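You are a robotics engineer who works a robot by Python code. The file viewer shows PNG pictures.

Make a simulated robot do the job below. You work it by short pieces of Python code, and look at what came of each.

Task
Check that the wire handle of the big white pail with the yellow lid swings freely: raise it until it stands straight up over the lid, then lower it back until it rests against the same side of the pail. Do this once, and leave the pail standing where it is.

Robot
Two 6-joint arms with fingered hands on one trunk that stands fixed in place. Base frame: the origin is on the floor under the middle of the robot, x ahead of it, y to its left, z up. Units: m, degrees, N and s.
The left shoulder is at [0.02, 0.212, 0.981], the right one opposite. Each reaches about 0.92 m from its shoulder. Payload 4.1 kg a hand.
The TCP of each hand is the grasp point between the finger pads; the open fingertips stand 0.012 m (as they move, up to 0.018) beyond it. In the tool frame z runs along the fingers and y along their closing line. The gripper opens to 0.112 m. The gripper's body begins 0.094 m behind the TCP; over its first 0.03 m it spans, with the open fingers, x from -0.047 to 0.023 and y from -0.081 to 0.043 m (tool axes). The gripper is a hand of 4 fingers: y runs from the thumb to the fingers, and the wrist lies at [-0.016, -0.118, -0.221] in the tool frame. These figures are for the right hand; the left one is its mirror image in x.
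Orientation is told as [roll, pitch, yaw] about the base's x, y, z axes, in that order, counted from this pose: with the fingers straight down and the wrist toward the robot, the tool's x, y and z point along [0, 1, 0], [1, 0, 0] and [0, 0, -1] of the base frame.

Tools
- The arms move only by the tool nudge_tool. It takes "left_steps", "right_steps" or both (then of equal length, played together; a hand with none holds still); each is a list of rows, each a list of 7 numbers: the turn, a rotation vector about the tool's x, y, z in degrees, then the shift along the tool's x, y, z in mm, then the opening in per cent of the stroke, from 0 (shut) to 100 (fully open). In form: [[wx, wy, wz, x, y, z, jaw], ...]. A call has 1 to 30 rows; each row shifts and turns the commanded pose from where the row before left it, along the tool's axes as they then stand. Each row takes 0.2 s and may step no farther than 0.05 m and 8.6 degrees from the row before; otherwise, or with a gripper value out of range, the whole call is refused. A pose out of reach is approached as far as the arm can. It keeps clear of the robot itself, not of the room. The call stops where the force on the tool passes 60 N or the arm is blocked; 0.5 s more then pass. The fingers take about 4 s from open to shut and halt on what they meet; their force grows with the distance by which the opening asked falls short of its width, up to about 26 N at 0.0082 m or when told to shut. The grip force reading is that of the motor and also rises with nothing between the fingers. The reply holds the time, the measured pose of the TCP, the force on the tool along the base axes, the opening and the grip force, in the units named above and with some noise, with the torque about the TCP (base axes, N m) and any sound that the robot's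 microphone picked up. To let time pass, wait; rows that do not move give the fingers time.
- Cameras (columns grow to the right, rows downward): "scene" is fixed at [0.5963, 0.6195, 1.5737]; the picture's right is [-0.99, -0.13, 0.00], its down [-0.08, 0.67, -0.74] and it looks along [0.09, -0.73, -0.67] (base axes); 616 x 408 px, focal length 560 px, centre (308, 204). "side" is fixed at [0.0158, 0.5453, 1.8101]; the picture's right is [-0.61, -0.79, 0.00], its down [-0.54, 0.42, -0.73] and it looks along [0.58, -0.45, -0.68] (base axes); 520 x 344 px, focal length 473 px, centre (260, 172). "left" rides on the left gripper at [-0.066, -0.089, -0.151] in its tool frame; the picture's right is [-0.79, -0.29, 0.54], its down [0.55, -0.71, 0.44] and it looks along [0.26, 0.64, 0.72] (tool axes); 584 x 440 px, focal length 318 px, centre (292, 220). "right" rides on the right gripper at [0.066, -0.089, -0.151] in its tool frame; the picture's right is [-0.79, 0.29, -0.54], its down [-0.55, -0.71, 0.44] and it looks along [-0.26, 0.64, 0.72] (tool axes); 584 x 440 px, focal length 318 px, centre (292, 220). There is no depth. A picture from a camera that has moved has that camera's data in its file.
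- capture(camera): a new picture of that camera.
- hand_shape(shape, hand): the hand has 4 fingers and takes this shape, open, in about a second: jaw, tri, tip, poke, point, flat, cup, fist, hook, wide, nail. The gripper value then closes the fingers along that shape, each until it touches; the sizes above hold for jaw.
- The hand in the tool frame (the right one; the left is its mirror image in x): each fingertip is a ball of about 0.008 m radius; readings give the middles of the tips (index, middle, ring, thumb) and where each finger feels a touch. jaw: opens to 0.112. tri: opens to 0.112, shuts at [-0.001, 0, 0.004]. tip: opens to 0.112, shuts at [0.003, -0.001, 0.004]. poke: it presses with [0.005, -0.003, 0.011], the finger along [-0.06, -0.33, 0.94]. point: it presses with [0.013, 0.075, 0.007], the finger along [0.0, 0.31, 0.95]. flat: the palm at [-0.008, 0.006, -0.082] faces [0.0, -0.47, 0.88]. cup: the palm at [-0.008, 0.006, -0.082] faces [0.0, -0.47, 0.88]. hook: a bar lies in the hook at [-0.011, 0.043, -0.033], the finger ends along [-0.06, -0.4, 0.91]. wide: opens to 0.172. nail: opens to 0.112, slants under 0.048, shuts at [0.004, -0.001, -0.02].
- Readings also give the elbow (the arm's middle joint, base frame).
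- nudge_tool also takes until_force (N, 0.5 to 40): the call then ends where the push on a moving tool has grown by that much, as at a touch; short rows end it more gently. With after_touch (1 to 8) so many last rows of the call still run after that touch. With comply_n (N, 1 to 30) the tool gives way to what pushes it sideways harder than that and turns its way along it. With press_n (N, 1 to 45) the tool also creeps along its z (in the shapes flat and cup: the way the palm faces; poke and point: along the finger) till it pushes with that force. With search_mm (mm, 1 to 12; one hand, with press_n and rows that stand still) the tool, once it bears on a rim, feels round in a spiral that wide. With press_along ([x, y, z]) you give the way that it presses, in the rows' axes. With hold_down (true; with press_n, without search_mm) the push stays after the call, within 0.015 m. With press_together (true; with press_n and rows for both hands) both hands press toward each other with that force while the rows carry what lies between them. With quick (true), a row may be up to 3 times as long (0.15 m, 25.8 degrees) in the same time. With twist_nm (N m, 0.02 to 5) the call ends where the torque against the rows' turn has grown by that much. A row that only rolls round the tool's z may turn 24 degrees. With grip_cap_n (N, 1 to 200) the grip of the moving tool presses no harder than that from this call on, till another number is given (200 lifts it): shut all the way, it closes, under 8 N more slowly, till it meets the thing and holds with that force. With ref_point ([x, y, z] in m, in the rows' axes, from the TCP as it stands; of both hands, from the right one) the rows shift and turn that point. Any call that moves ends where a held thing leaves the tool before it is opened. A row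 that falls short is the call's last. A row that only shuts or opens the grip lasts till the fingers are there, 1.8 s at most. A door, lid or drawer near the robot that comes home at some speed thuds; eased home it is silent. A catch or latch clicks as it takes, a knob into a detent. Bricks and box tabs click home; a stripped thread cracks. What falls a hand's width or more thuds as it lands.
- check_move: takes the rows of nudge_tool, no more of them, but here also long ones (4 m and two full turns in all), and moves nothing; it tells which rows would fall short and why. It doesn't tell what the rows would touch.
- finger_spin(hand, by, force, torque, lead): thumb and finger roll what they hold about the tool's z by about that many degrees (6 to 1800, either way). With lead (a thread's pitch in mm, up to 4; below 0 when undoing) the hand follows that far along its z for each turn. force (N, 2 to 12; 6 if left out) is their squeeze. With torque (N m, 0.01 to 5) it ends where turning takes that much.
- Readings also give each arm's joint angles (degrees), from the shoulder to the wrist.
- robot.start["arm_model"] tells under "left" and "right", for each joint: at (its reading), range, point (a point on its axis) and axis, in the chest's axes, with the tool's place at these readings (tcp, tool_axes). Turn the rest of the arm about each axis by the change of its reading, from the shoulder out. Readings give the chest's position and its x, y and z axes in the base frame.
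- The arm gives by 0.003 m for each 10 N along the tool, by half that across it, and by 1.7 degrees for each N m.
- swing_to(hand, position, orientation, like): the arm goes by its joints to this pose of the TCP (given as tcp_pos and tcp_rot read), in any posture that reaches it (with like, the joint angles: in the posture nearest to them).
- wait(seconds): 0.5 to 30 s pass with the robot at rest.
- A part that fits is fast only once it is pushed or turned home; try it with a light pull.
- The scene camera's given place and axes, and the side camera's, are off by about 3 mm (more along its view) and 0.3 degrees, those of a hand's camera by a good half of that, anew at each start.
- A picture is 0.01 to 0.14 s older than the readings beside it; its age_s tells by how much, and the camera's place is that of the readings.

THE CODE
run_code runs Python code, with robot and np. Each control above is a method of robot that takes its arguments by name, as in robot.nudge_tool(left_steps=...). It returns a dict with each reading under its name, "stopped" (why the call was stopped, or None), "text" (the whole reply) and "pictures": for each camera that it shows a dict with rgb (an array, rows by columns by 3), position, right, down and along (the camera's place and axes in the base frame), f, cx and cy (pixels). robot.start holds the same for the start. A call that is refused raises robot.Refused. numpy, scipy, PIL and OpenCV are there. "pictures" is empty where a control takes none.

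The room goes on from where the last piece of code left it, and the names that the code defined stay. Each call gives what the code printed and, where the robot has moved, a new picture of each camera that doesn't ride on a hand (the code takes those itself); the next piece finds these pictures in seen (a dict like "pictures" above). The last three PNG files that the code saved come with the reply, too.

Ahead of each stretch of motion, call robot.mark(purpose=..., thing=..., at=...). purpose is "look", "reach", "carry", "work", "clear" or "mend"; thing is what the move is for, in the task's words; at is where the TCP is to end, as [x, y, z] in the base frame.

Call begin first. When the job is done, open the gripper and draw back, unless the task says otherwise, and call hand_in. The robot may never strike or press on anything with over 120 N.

Request:
begin()

```text
The code runs in /workdir/runs/start0.
clock: 0.0
left_tcp_pos: [0.4138, 0.2083, 1.1219]
left_tcp_rot: [0.1, -0.1, 9.4]
left_force: [-0.3, 0.6, -0.6]
left_moment: [0.06, -0.01, 0.0]
left_finger_gap: 0.1115
left_finger_force: 0.1
left_shape: jaw
left_fingertips: [[-0.0117, 0.063, 0.0036], [0.0115, 0.0636, 0.0038], [0.0338, 0.0639, -0.0003], [0.0001, -0.0647, 0.0019]]
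left_joint angles: [-33.1, -3.9, 0.0, 117.3, -49.5, 56.1, 60.8]
left_elbow: [0.0291, 0.3347, 1.3354]
right_tcp_pos: [0.5348, -0.1548, 1.0635]
right_tcp_rot: [0.0, 0.0, 9.4]
right_force: [-0.2, -0.1, -0.3]
right_moment: [0.0, 0.01, 0.0]
right_finger_gap: 0.1116
right_finger_force: 0.1
right_shape: jaw
right_fingertips: [[0.0123, 0.0625, 0.004], [-0.011, 0.0644, 0.0038], [-0.0338, 0.0645, -0.0002], [-0.0008, -0.0645, 0.0018]]
right_joint angles: [-23.8, 15.4, 0.0, 104.3, -42.2, 37.2, 36.9]
right_elbow: [0.1406, -0.2807, 1.3282]
chest position: [0.0005, 0.0012, 0.9801]
chest axes: [[1.0, 0.0, 0.0], [0.0, 1.0, 0.0], [0.0, 0.0, 1.0]]
at 0 s; pictures: scene, side
```

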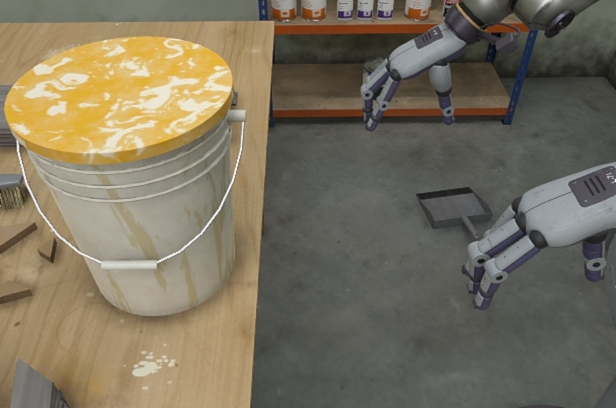

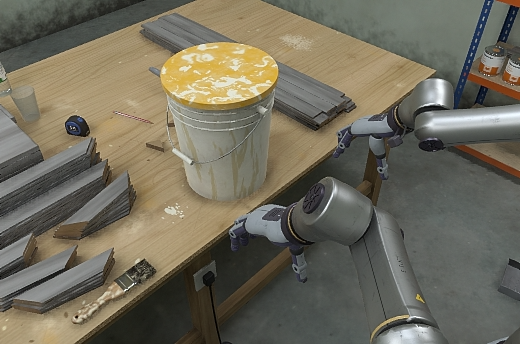

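```python
from PIL import Image
import pickle
S=robot.start
print(S.keys())
print(S['arm_model'])
for k,p in S['pictures'].items():
    print(k,{a:b for a,b in p.items() if a!='rgb'})
    im=Image.fromarray(p['rgb']); im.resize((im.width*3,im.height*3),Image.LANCZOS).save(k+'.png')
```

```text
dict_keys(['stopped', 'text', 'clock', 'left_tcp_pos', 'left_tcp_rot', 'left_force', 'left_moment', 'left_finger_gap', 'left_finger_force', 'left_shape', 'left_fingertips', 'left_joint angles', 'left_elbow', 'right_tcp_pos', 'right_tcp_rot', 'right_force', 'right_moment', 'right_finger_gap', 'right_finger_force', 'right_shape', 'right_fingertips', 'right_joint angles', 'right_elbow', 'chest position', 'chest axes', 'pictures', 'arm_model'])
{'left': {'at': [-33.13, -3.86, 0.0, 117.32, -49.47, 56.08, 60.8], 'range': [[-129.0, 129.0], [-84.0, 118.0], [0.0, 0.0], [2.0, 147.0], [-164.0, 164.0], [-115.0, 115.0], [-172.0, 172.0]], 'point': [[0.02, 0.1566, -0.1514], [0.02, 0.2119, 0.0], [0.0137, 0.254, 0.1033], [0.0294, 0.3344, 0.3533], [0.1105, 0.2838, 0.3691], [0.2953, 0.205, 0.3634], [0.3368, 0.2119, 0.3075]], 'axis': [[0.0, 0.3429, 0.9394], [0.5465, 0.7867, -0.2872], [0.0, 0.0, 0.0], [0.5465, 0.7867, -0.2872], [-0.7683, 0.6074, 0.2021], [0.6085, 0.5949, 0.5251], [-0.5937, -0.0978, 0.7988]], 'slides': [False, False, False, False, False, False, False], 'tcp': [0.4145, 0.208, 0.142], 'tool_axes': [[-0.1628, 0.9867, -0.0001], [0.9867, 0.1628, -0.0002], [-0.0002, -0.0001, -1.0]]}, 'right': {'at': [-23.78, 15.4, 0.0, 104.34, -42.2, 37.15, 36.92], 'range': [[-129.0, 129.0], [-84.0, 118.0], [0.0, 0.0], [2.0, 147.0], [-164.0, 164.0], [-115.0, 115.0], [-172.0, 172.0]], 'point': [[0.02, -0.1566, -0.1514], [0.02, -0.2119, 0.0], [0.0471, -0.2376, 0.1052], [0.1425, -0.281, 0.3466], [0.2304, -0.2401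, 0.3476], [0.4199, -0.1893, 0.3042], [0.4614, -0.1824, 0.2483]], 'axis': [[0.0, 0.3429, -0.9394], [-0.4032, 0.8596, 0.3138], [0.0, 0.0, 0.0], [-0.4032, 0.8596, 0.3138], [0.7946, 0.499, -0.3459], [-0.6036, 0.7106, -0.3615], [0.5938, 0.0981, -0.7986]], 'slides': [False, False, False, False, False, False, False], 'tcp': [0.5338, -0.1537, 0.0828], 'tool_axes': [[-0.163, 0.9866, 0.0001], [0.9866, 0.163, 0.0], [0.0, 0.0001, -1.0]]}}
scene {'position': array([0.5963, 0.6195, 1.5737]), 'right': array([-0.992 , -0.1261,  0.    ]), 'down': array([-0.0848,  0.6675, -0.7397]), 'along': array([ 0.0933, -0.7338, -0.6729]), 'f': 560.5, 'cx': 308.0, 'cy': 204.0, 'age_s': 0.04}
right {'position': array([ 0.4358, -0.103 ,  1.2141]), 'right': array([ 0.4123, -0.7346,  0.539 ]), 'down': array([-0.6109, -0.6618, -0.4346]), 'along': array([ 0.676 , -0.1501, -0.7215]), 'f': 318.5, 'cx': 292.0, 'cy': 220.0, 'age_s': 0.052}
left {'position': array([0.3383, 0.1274, 1.2727]), 'right': array([-0.1527, -0.8283, -0.5391]), 'down': array([-0.7906,  0.4296, -0.4361]), 'along': array([ 0.5928,  0.3596, -0.7205]), 'f': 318.5, 'cx': 292.0, 'cy': 220.0, 'age_s': 0.027}
side {'position': array([0.0158, 0.5453, 1.8101]), 'right': array([-0.6123, -0.7906,  0.    ]), 'down': array([-0.5376,  0.4164, -0.7332]), 'along': array([ 0.5797, -0.449 , -0.68  ]), 'f': 472.6, 'cx': 260.0, 'cy': 172.0, 'age_s': 0.03}
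at 0 s; pictures: right.png, left.png, side.png
```

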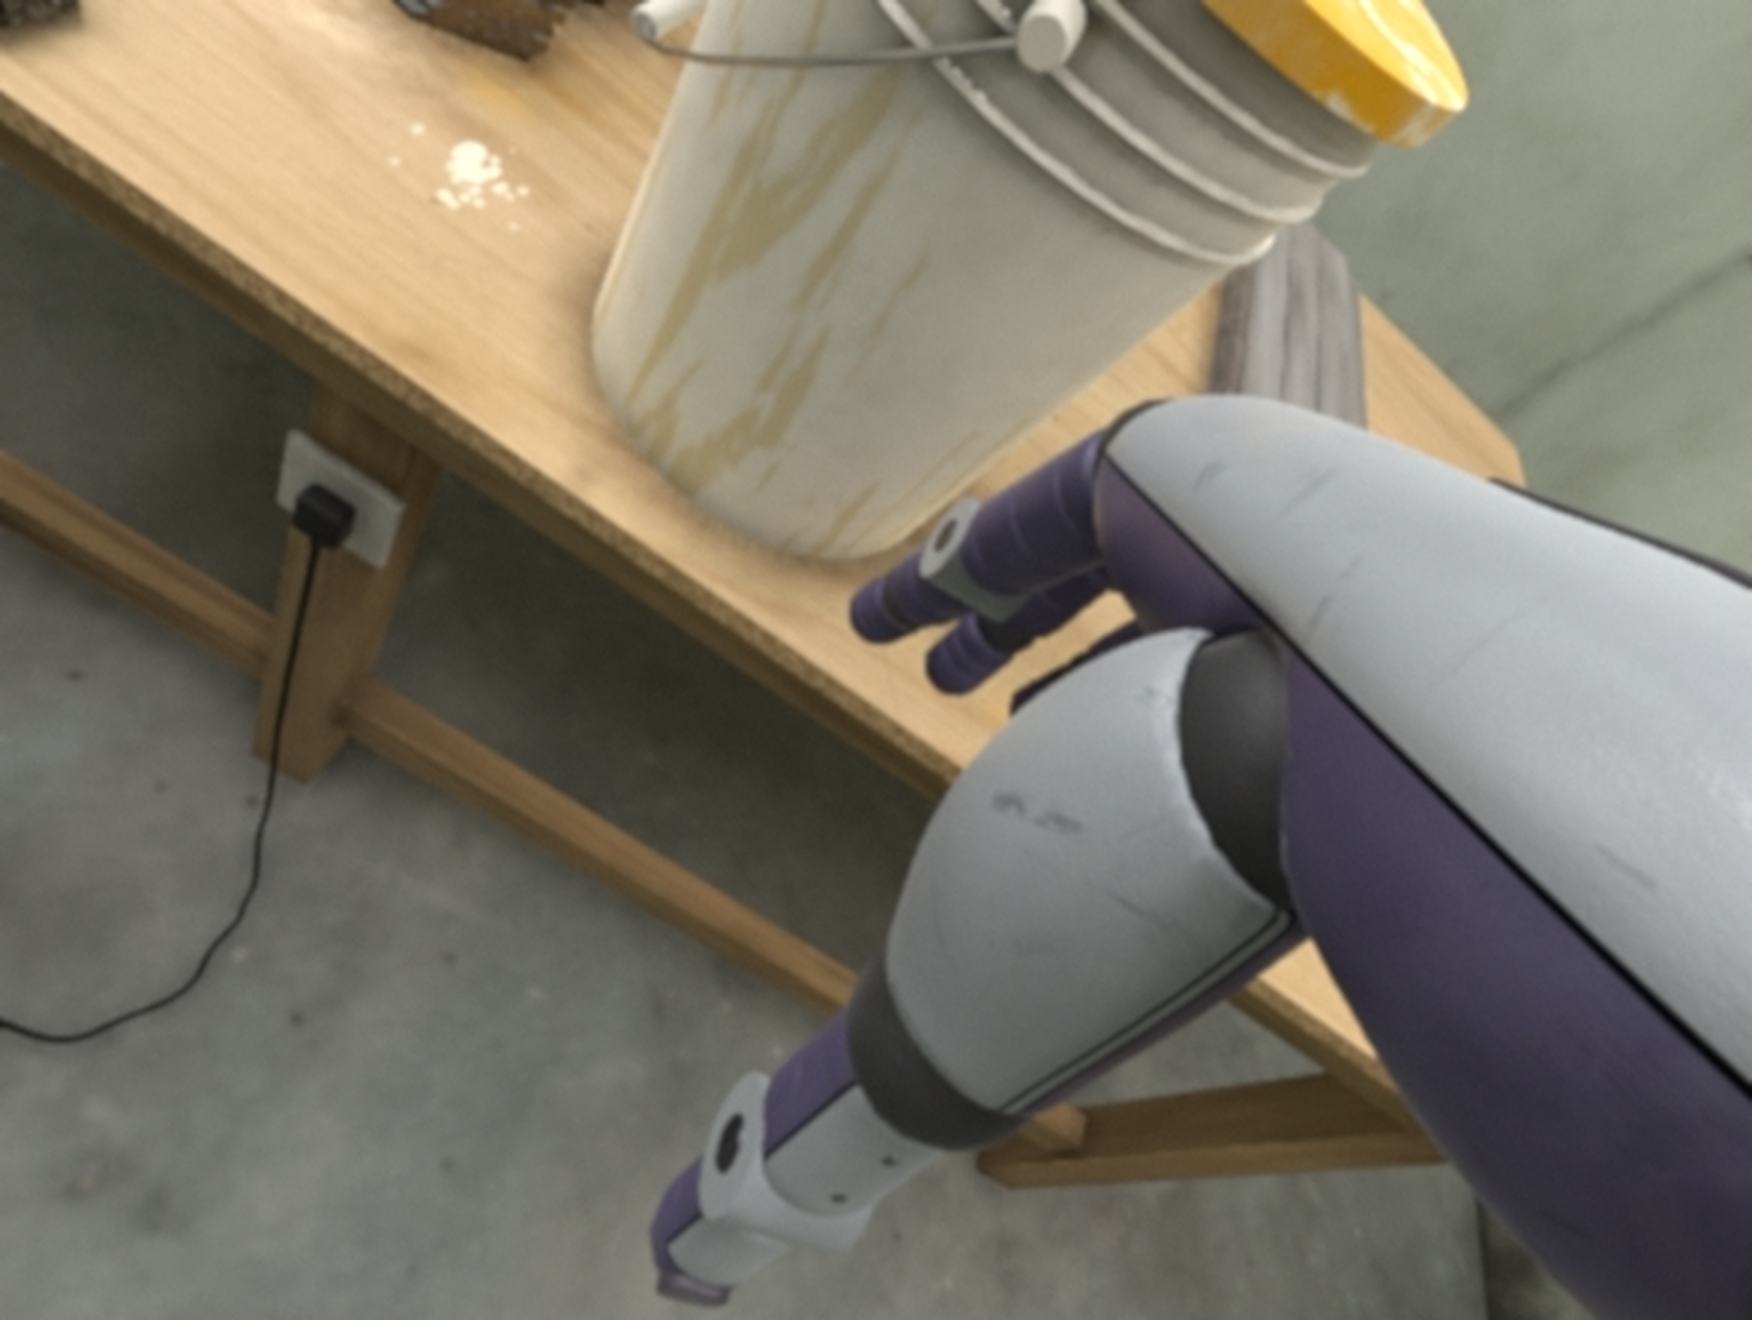

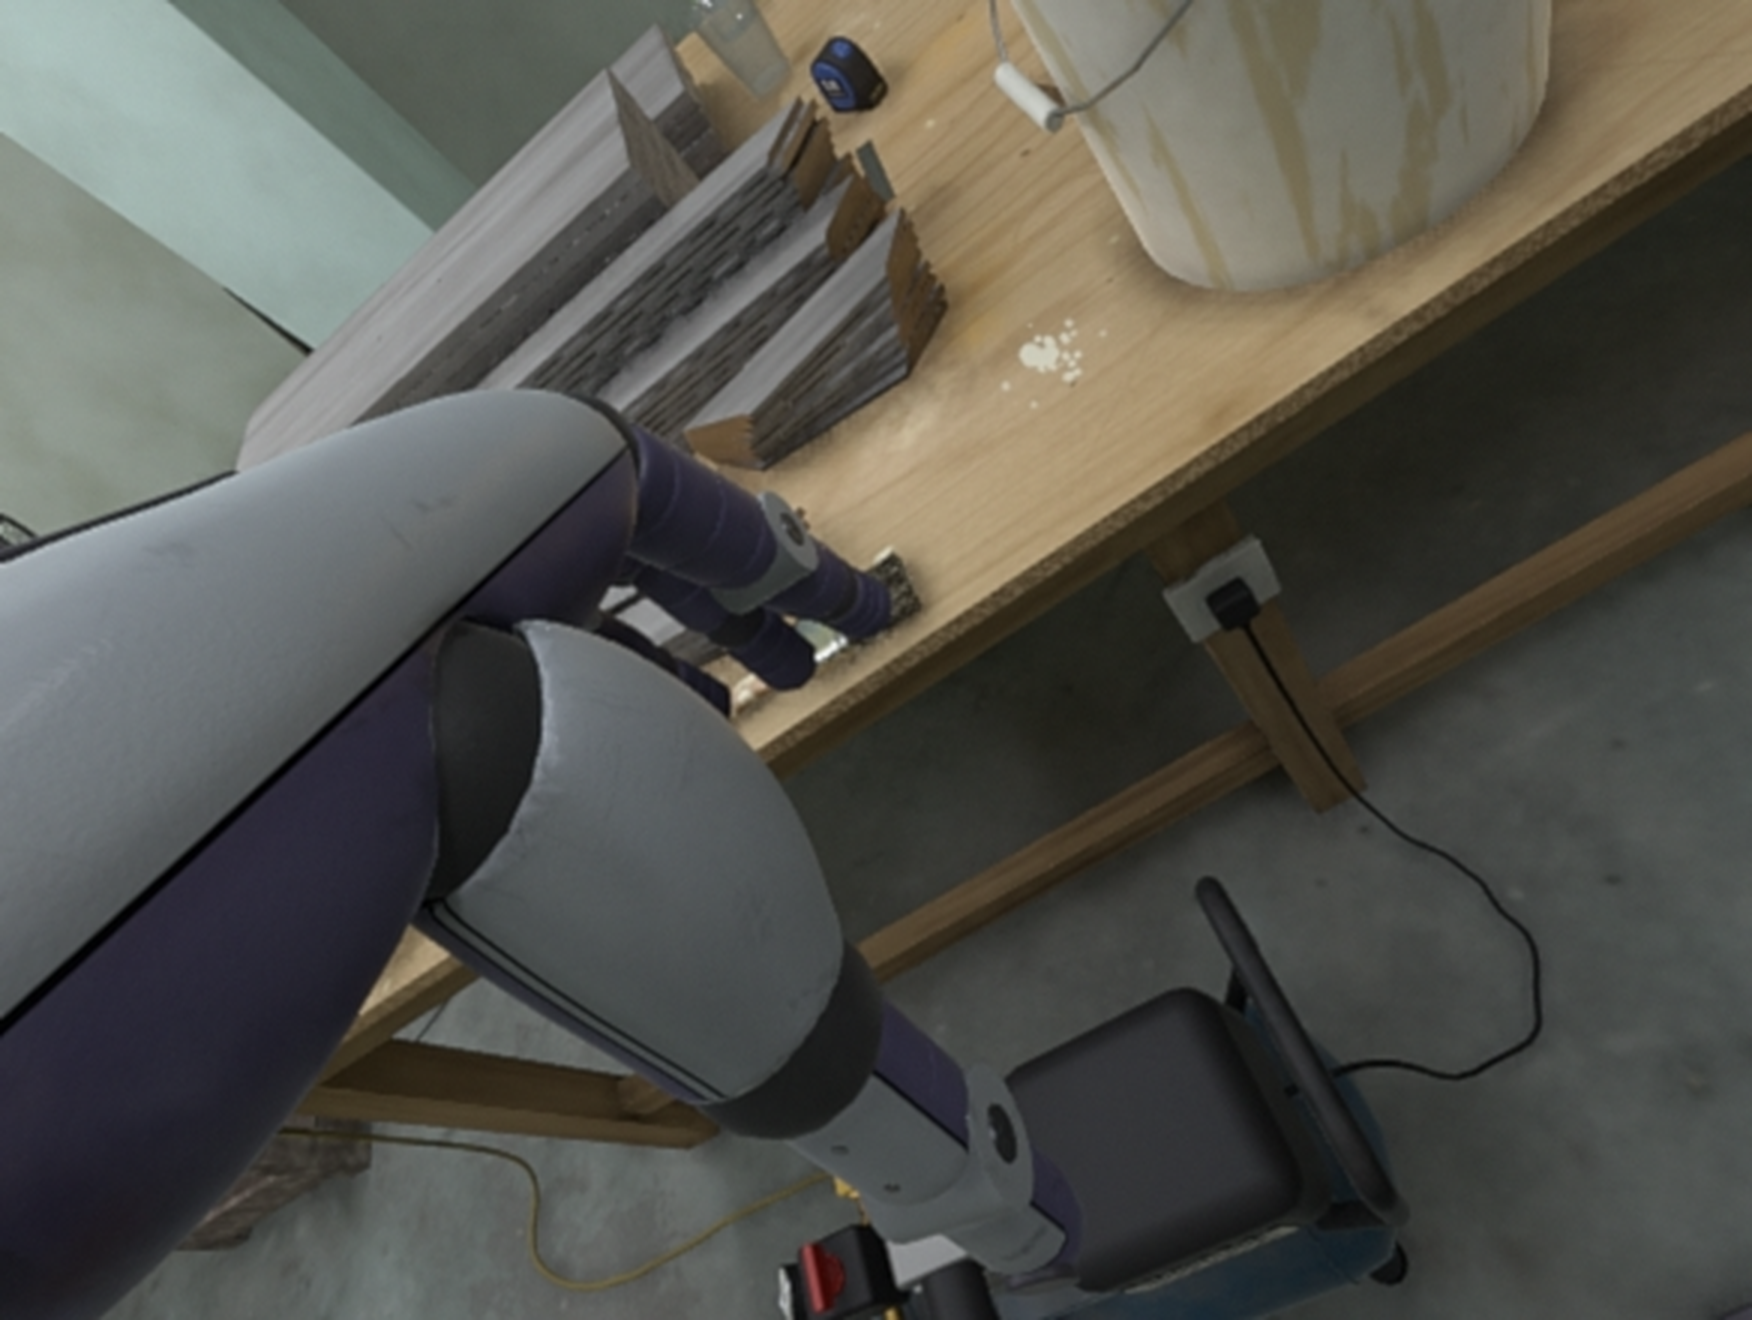

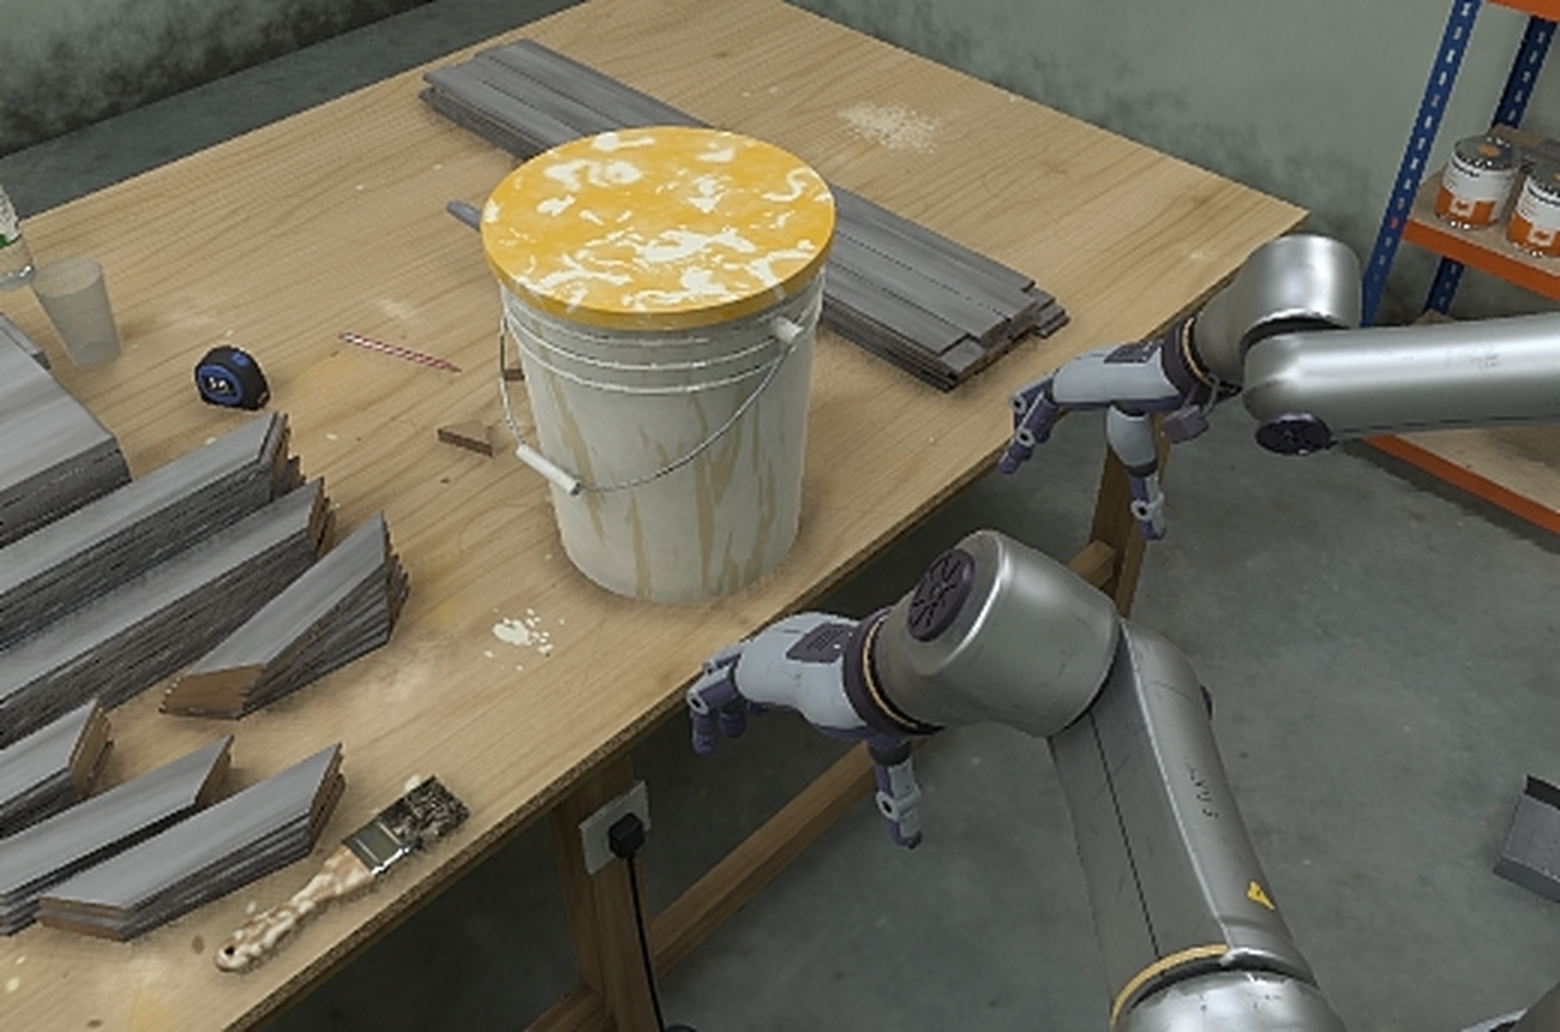

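View /workdir/runs/start0/scene.png

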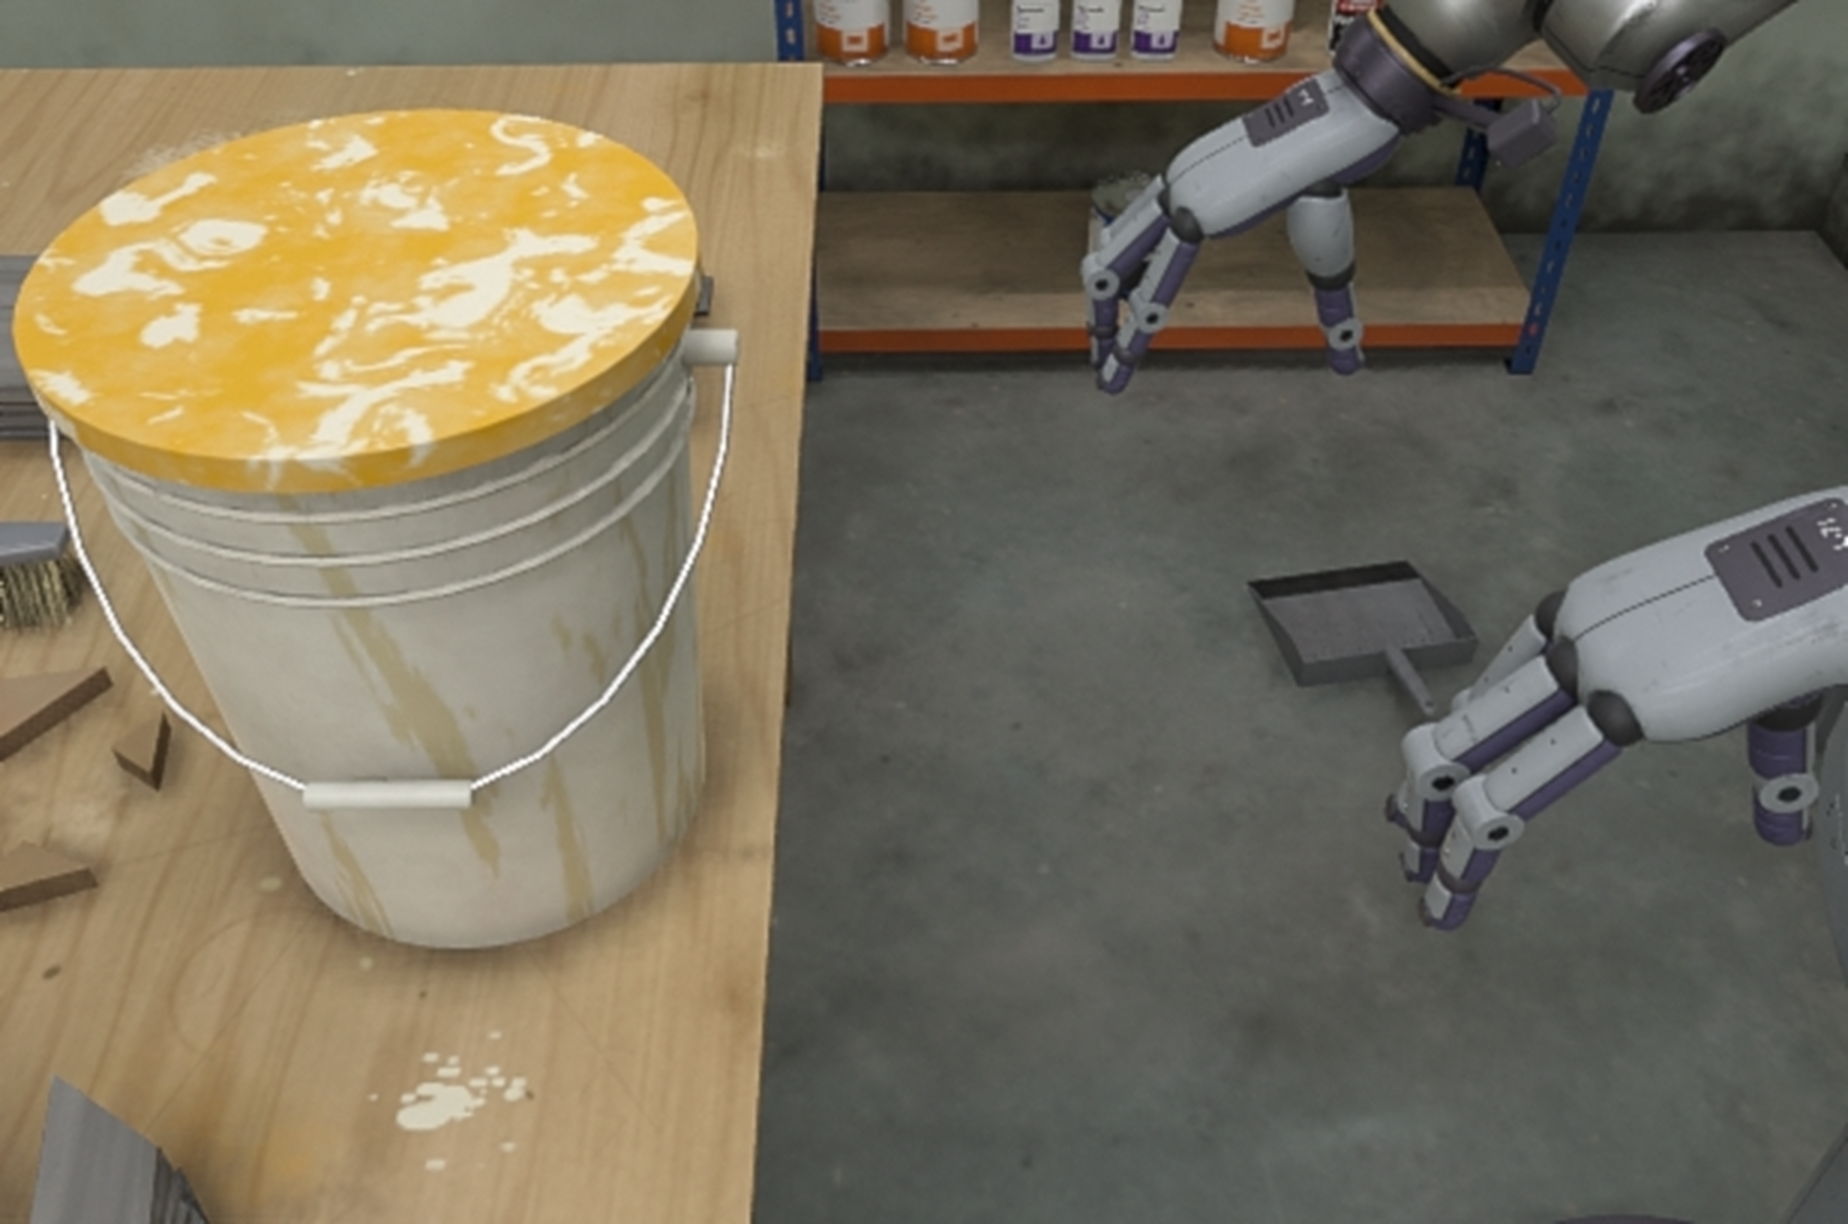

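```python
from scipy.optimize import least_squares
from scipy.spatial.transform import Rotation as Rot
import cv2
P0=S['pictures']
def ray(p,u,v):
    d=p['along']+p['right']*(u-p['cx'])/p['f']+p['down']*(v-p['cy'])/p['f']
    return np.array(p['position']),d/np.linalg.norm(d)
def proj(p,X):
    X=np.atleast_2d(X)-p['position']
    z=X@p['along']
    return np.stack([p['cx']+p['f']*(X@p['right'])/z,p['cy']+p['f']*(X@p['down'])/z],1)
def tri(obs,P=P0,s=3):
    A=np.zeros((3,3));b=np.zeros(3)
    for k,(u,v) in obs.items():
        o,d=ray(P[k],u/s,v/s);M=np.eye(3)-np.outer(d,d);A+=M;b+=M@o
    X=np.linalg.solve(A,b)
    return X,{k:np.round(proj(P[k],X)[0]-np.array(uv)/s,1) for k,uv in obs.items()}
np.set_printoptions(precision=4,suppress=True)
for n,o in dict(near=dict(scene=(471,793),side=(577,488),left=(1054,120),right=(645,22)),far=dict(scene=(305,797),side=(520,451),left=(1003,72)),piv=dict(scene=(738,347),side=(797,334),right=(1042,42)),splat=dict(scene=(437,1105),side=(513,632),left=(1040,355),right=(470,163)),tip=dict(scene=(55,1077),side=(382,512),left=(902,208))).items():
    print(n,*tri(o))
def crop(p,box,s,name):
    im=Image.fromarray(p['rgb']).crop(box); im=im.resize((im.width*s,im.height*s),Image.BICUBIC); im.save(name); return im
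crop(P0['scene'],(0,20,270,330),5,'a.png')
crop(P0['side'],(140,30,300,210),8,'b.png')
crop(P0['right'],(190,0,500,200),5,'c.png')
```

```text
near [0.8811 0.1079 0.9619] {'scene': array([ 0.8, -0.5]), 'side': array([-0.5, -0.1]), 'left': array([0.3, 1.4]), 'right': array([ 1.3, -0.5])}
far [0.9605 0.1199 0.9617] {'scene': array([ 0.5, -0.7]), 'side': array([-0.3, -1. ]), 'left': array([0.2, 2. ])}
piv [ 0.7746 -0.0601  1.1143] {'scene': array([0. , 0.7]), 'side': array([-0.1,  0.9]), 'right': array([ 3.4, -1.6])}
splat [0.9033 0.1841 0.8035] {'scene': array([ 0.8, -0.6]), 'side': array([-0.5, -0.3]), 'left': array([0.3, 1.6]), 'right': array([ 1.4, -0.6])}
tip [1.0631 0.2294 0.8709] {'scene': array([ 0.7, -1.5]), 'side': array([-0.7, -0.7]), 'left': array([0.4, 1.5])}
at 0 s; pictures: a.png, b.png, c.png
```

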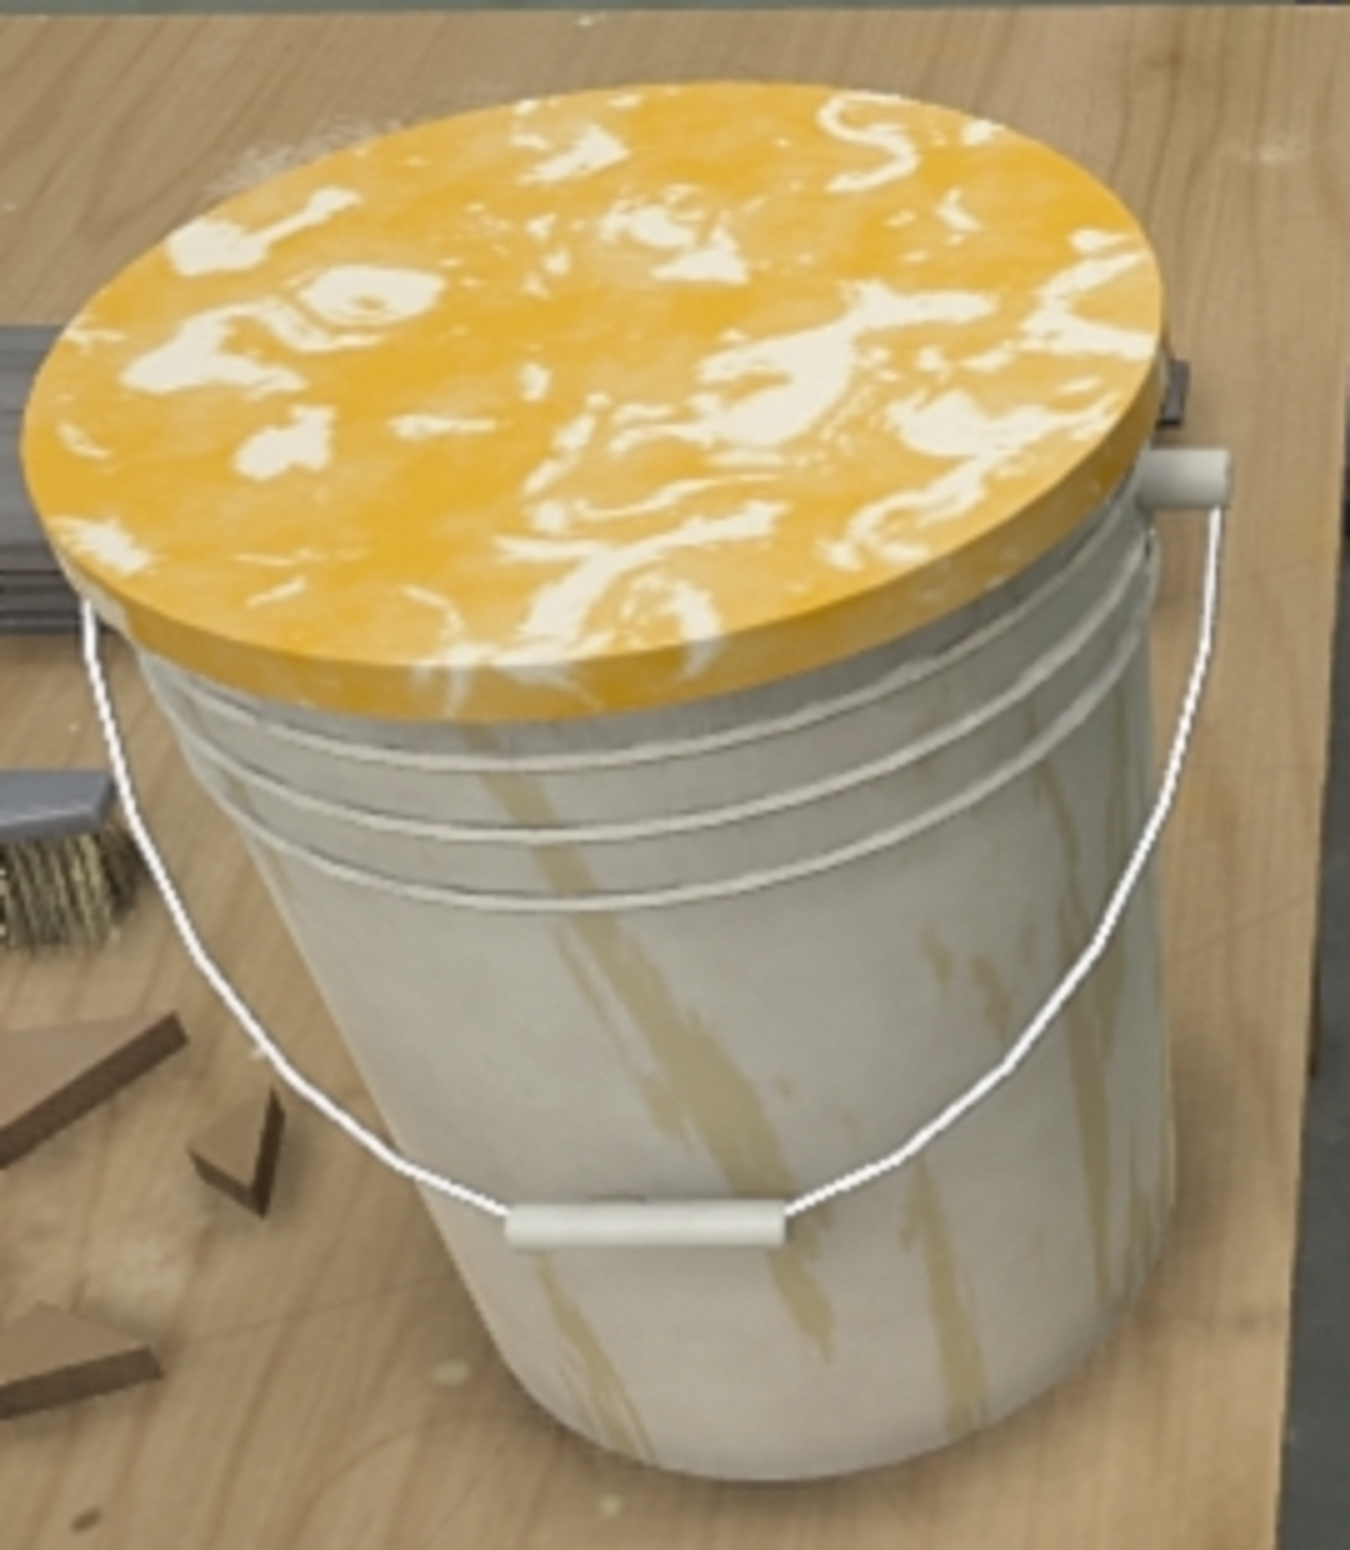

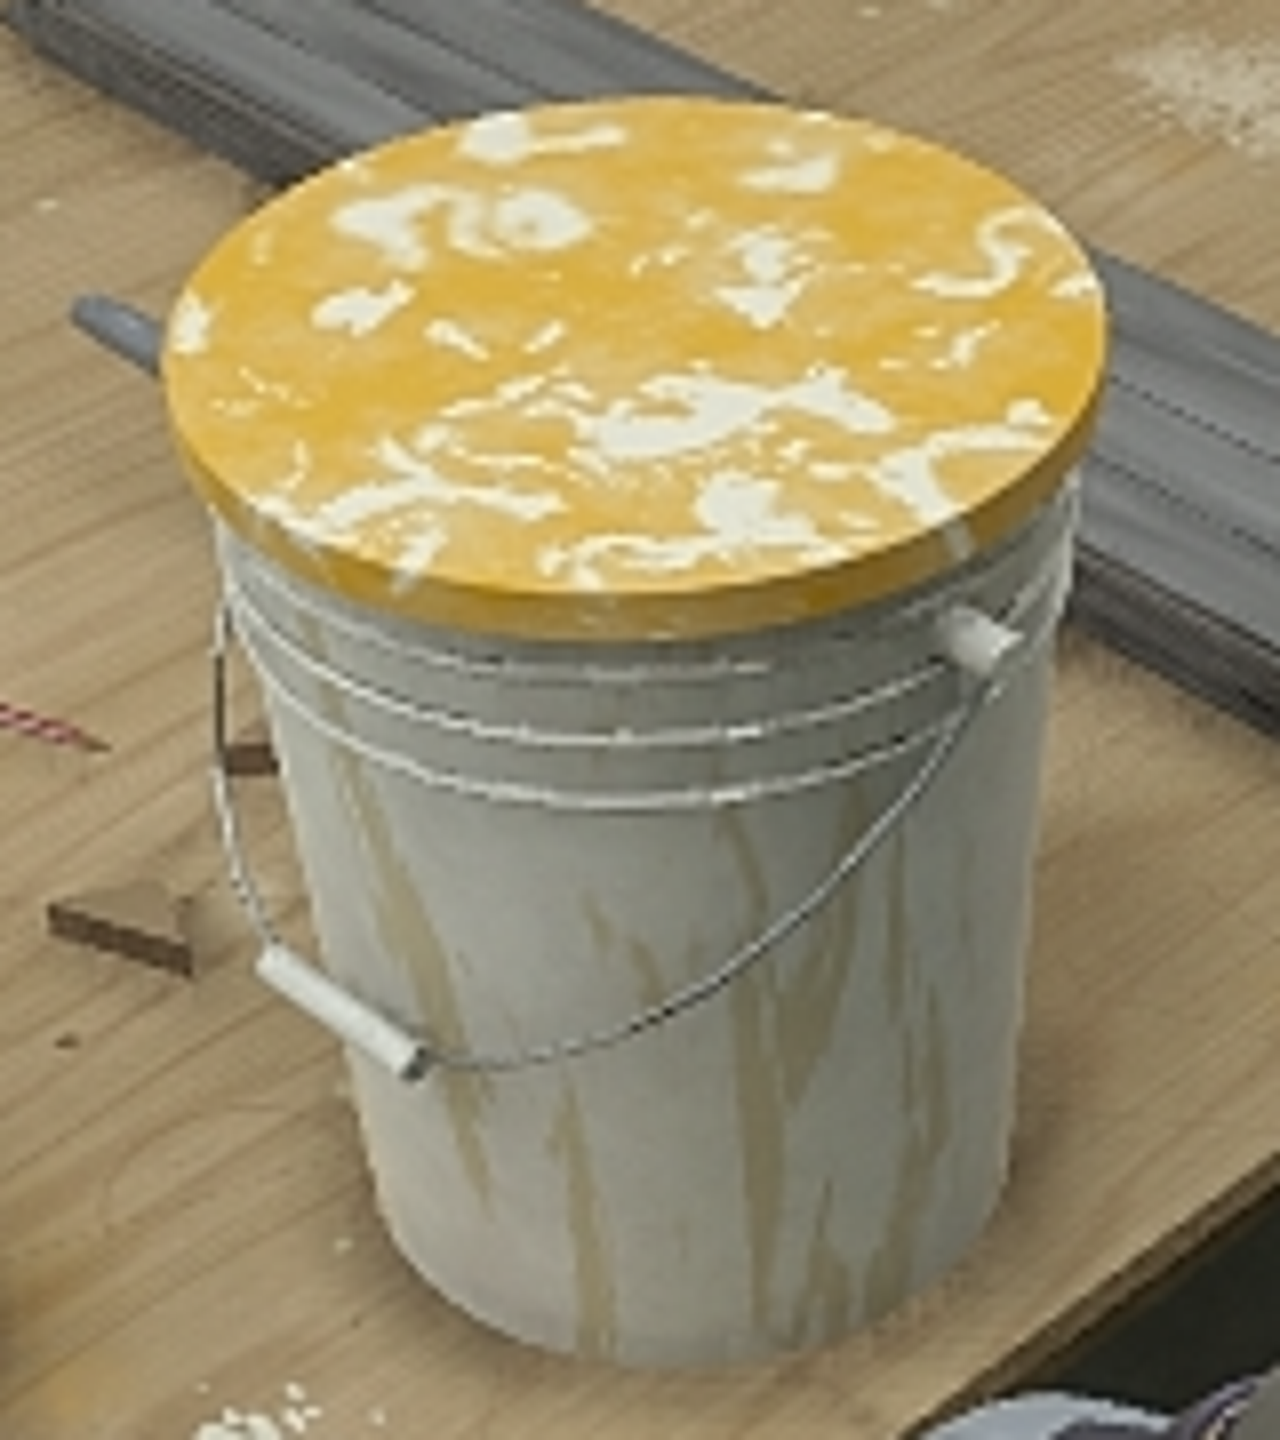

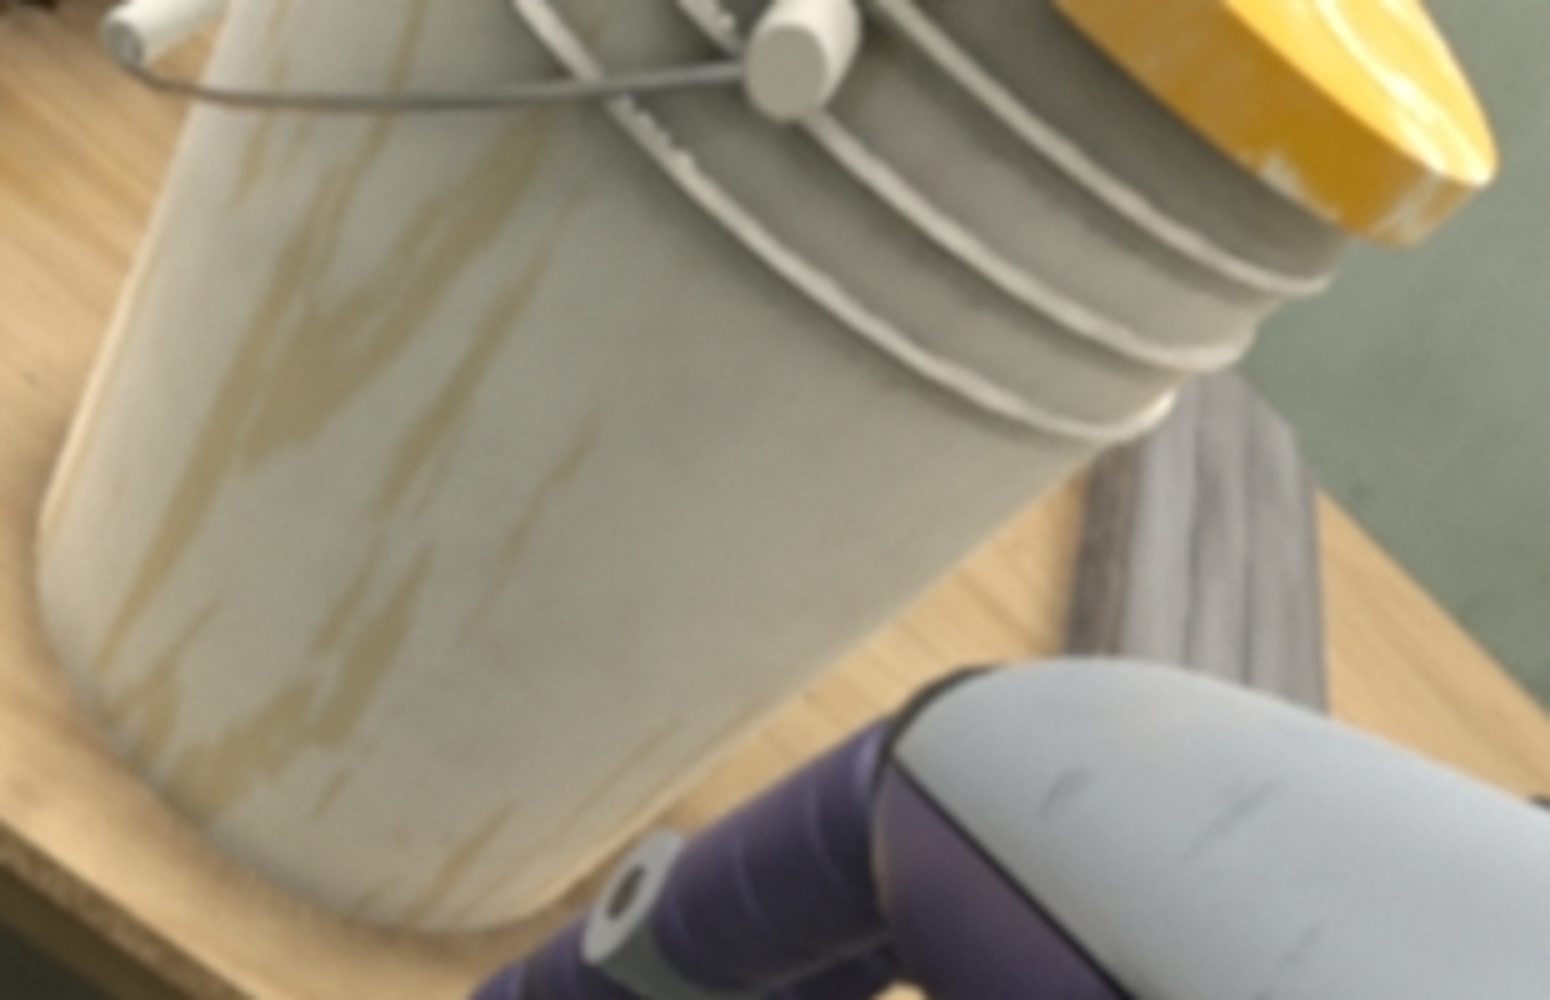

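```python
def avgcap(cam,n=6):
    ps=[robot.capture(camera=cam)['pictures'][cam] for i in range(n)]
    p=dict(ps[0]); p['rgb']=np.mean([q['rgb'].astype(float) for q in ps],0).round().astype(np.uint8)
    for k in ['position','right','down','along']: p[k]=np.mean([q[k] for q in ps],0)
    return p
PA={k:avgcap(k,4) for k in ['scene','side','left','right']}
for k,p in PA.items(): print(k,{a:b for a,b in p.items() if a!='rgb'})
crop(PA['left'],(310,0,530,140),7,'a.png')
crop(PA['scene'],(340,60,616,320),5,'b.png')
crop(PA['side'],(220,110,400,300),7,'c.png')
```

```text
scene {'position': array([0.5963, 0.6195, 1.5737]), 'right': array([-0.992 , -0.1261,  0.    ]), 'down': array([-0.0848,  0.6675, -0.7397]), 'along': array([ 0.0933, -0.7338, -0.6729]), 'f': 560.5, 'cx': 308.0, 'cy': 204.0, 'age_s': 0.04}
side {'position': array([0.0158, 0.5453, 1.8101]), 'right': array([-0.6123, -0.7906,  0.    ]), 'down': array([-0.5376,  0.4164, -0.7332]), 'along': array([ 0.5797, -0.449 , -0.68  ]), 'f': 472.6, 'cx': 260.0, 'cy': 172.0, 'age_s': 0.03}
left {'position': array([0.3383, 0.1274, 1.2727]), 'right': array([-0.1527, -0.8283, -0.5391]), 'down': array([-0.7906,  0.4296, -0.4361]), 'along': array([ 0.5928,  0.3596, -0.7205]), 'f': 318.5, 'cx': 292.0, 'cy': 220.0, 'age_s': 0.027}
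right {'position': array([ 0.4358, -0.103 ,  1.2141]), 'right': array([ 0.4123, -0.7346,  0.539 ]), 'down': array([-0.6109, -0.6618, -0.4346]), 'along': array([ 0.676 , -0.1501, -0.7215]), 'f': 318.5, 'cx': 292.0, 'cy': 220.0, 'age_s': 0.052}
at 0 s; pictures: a.png, b.png, c.png
```

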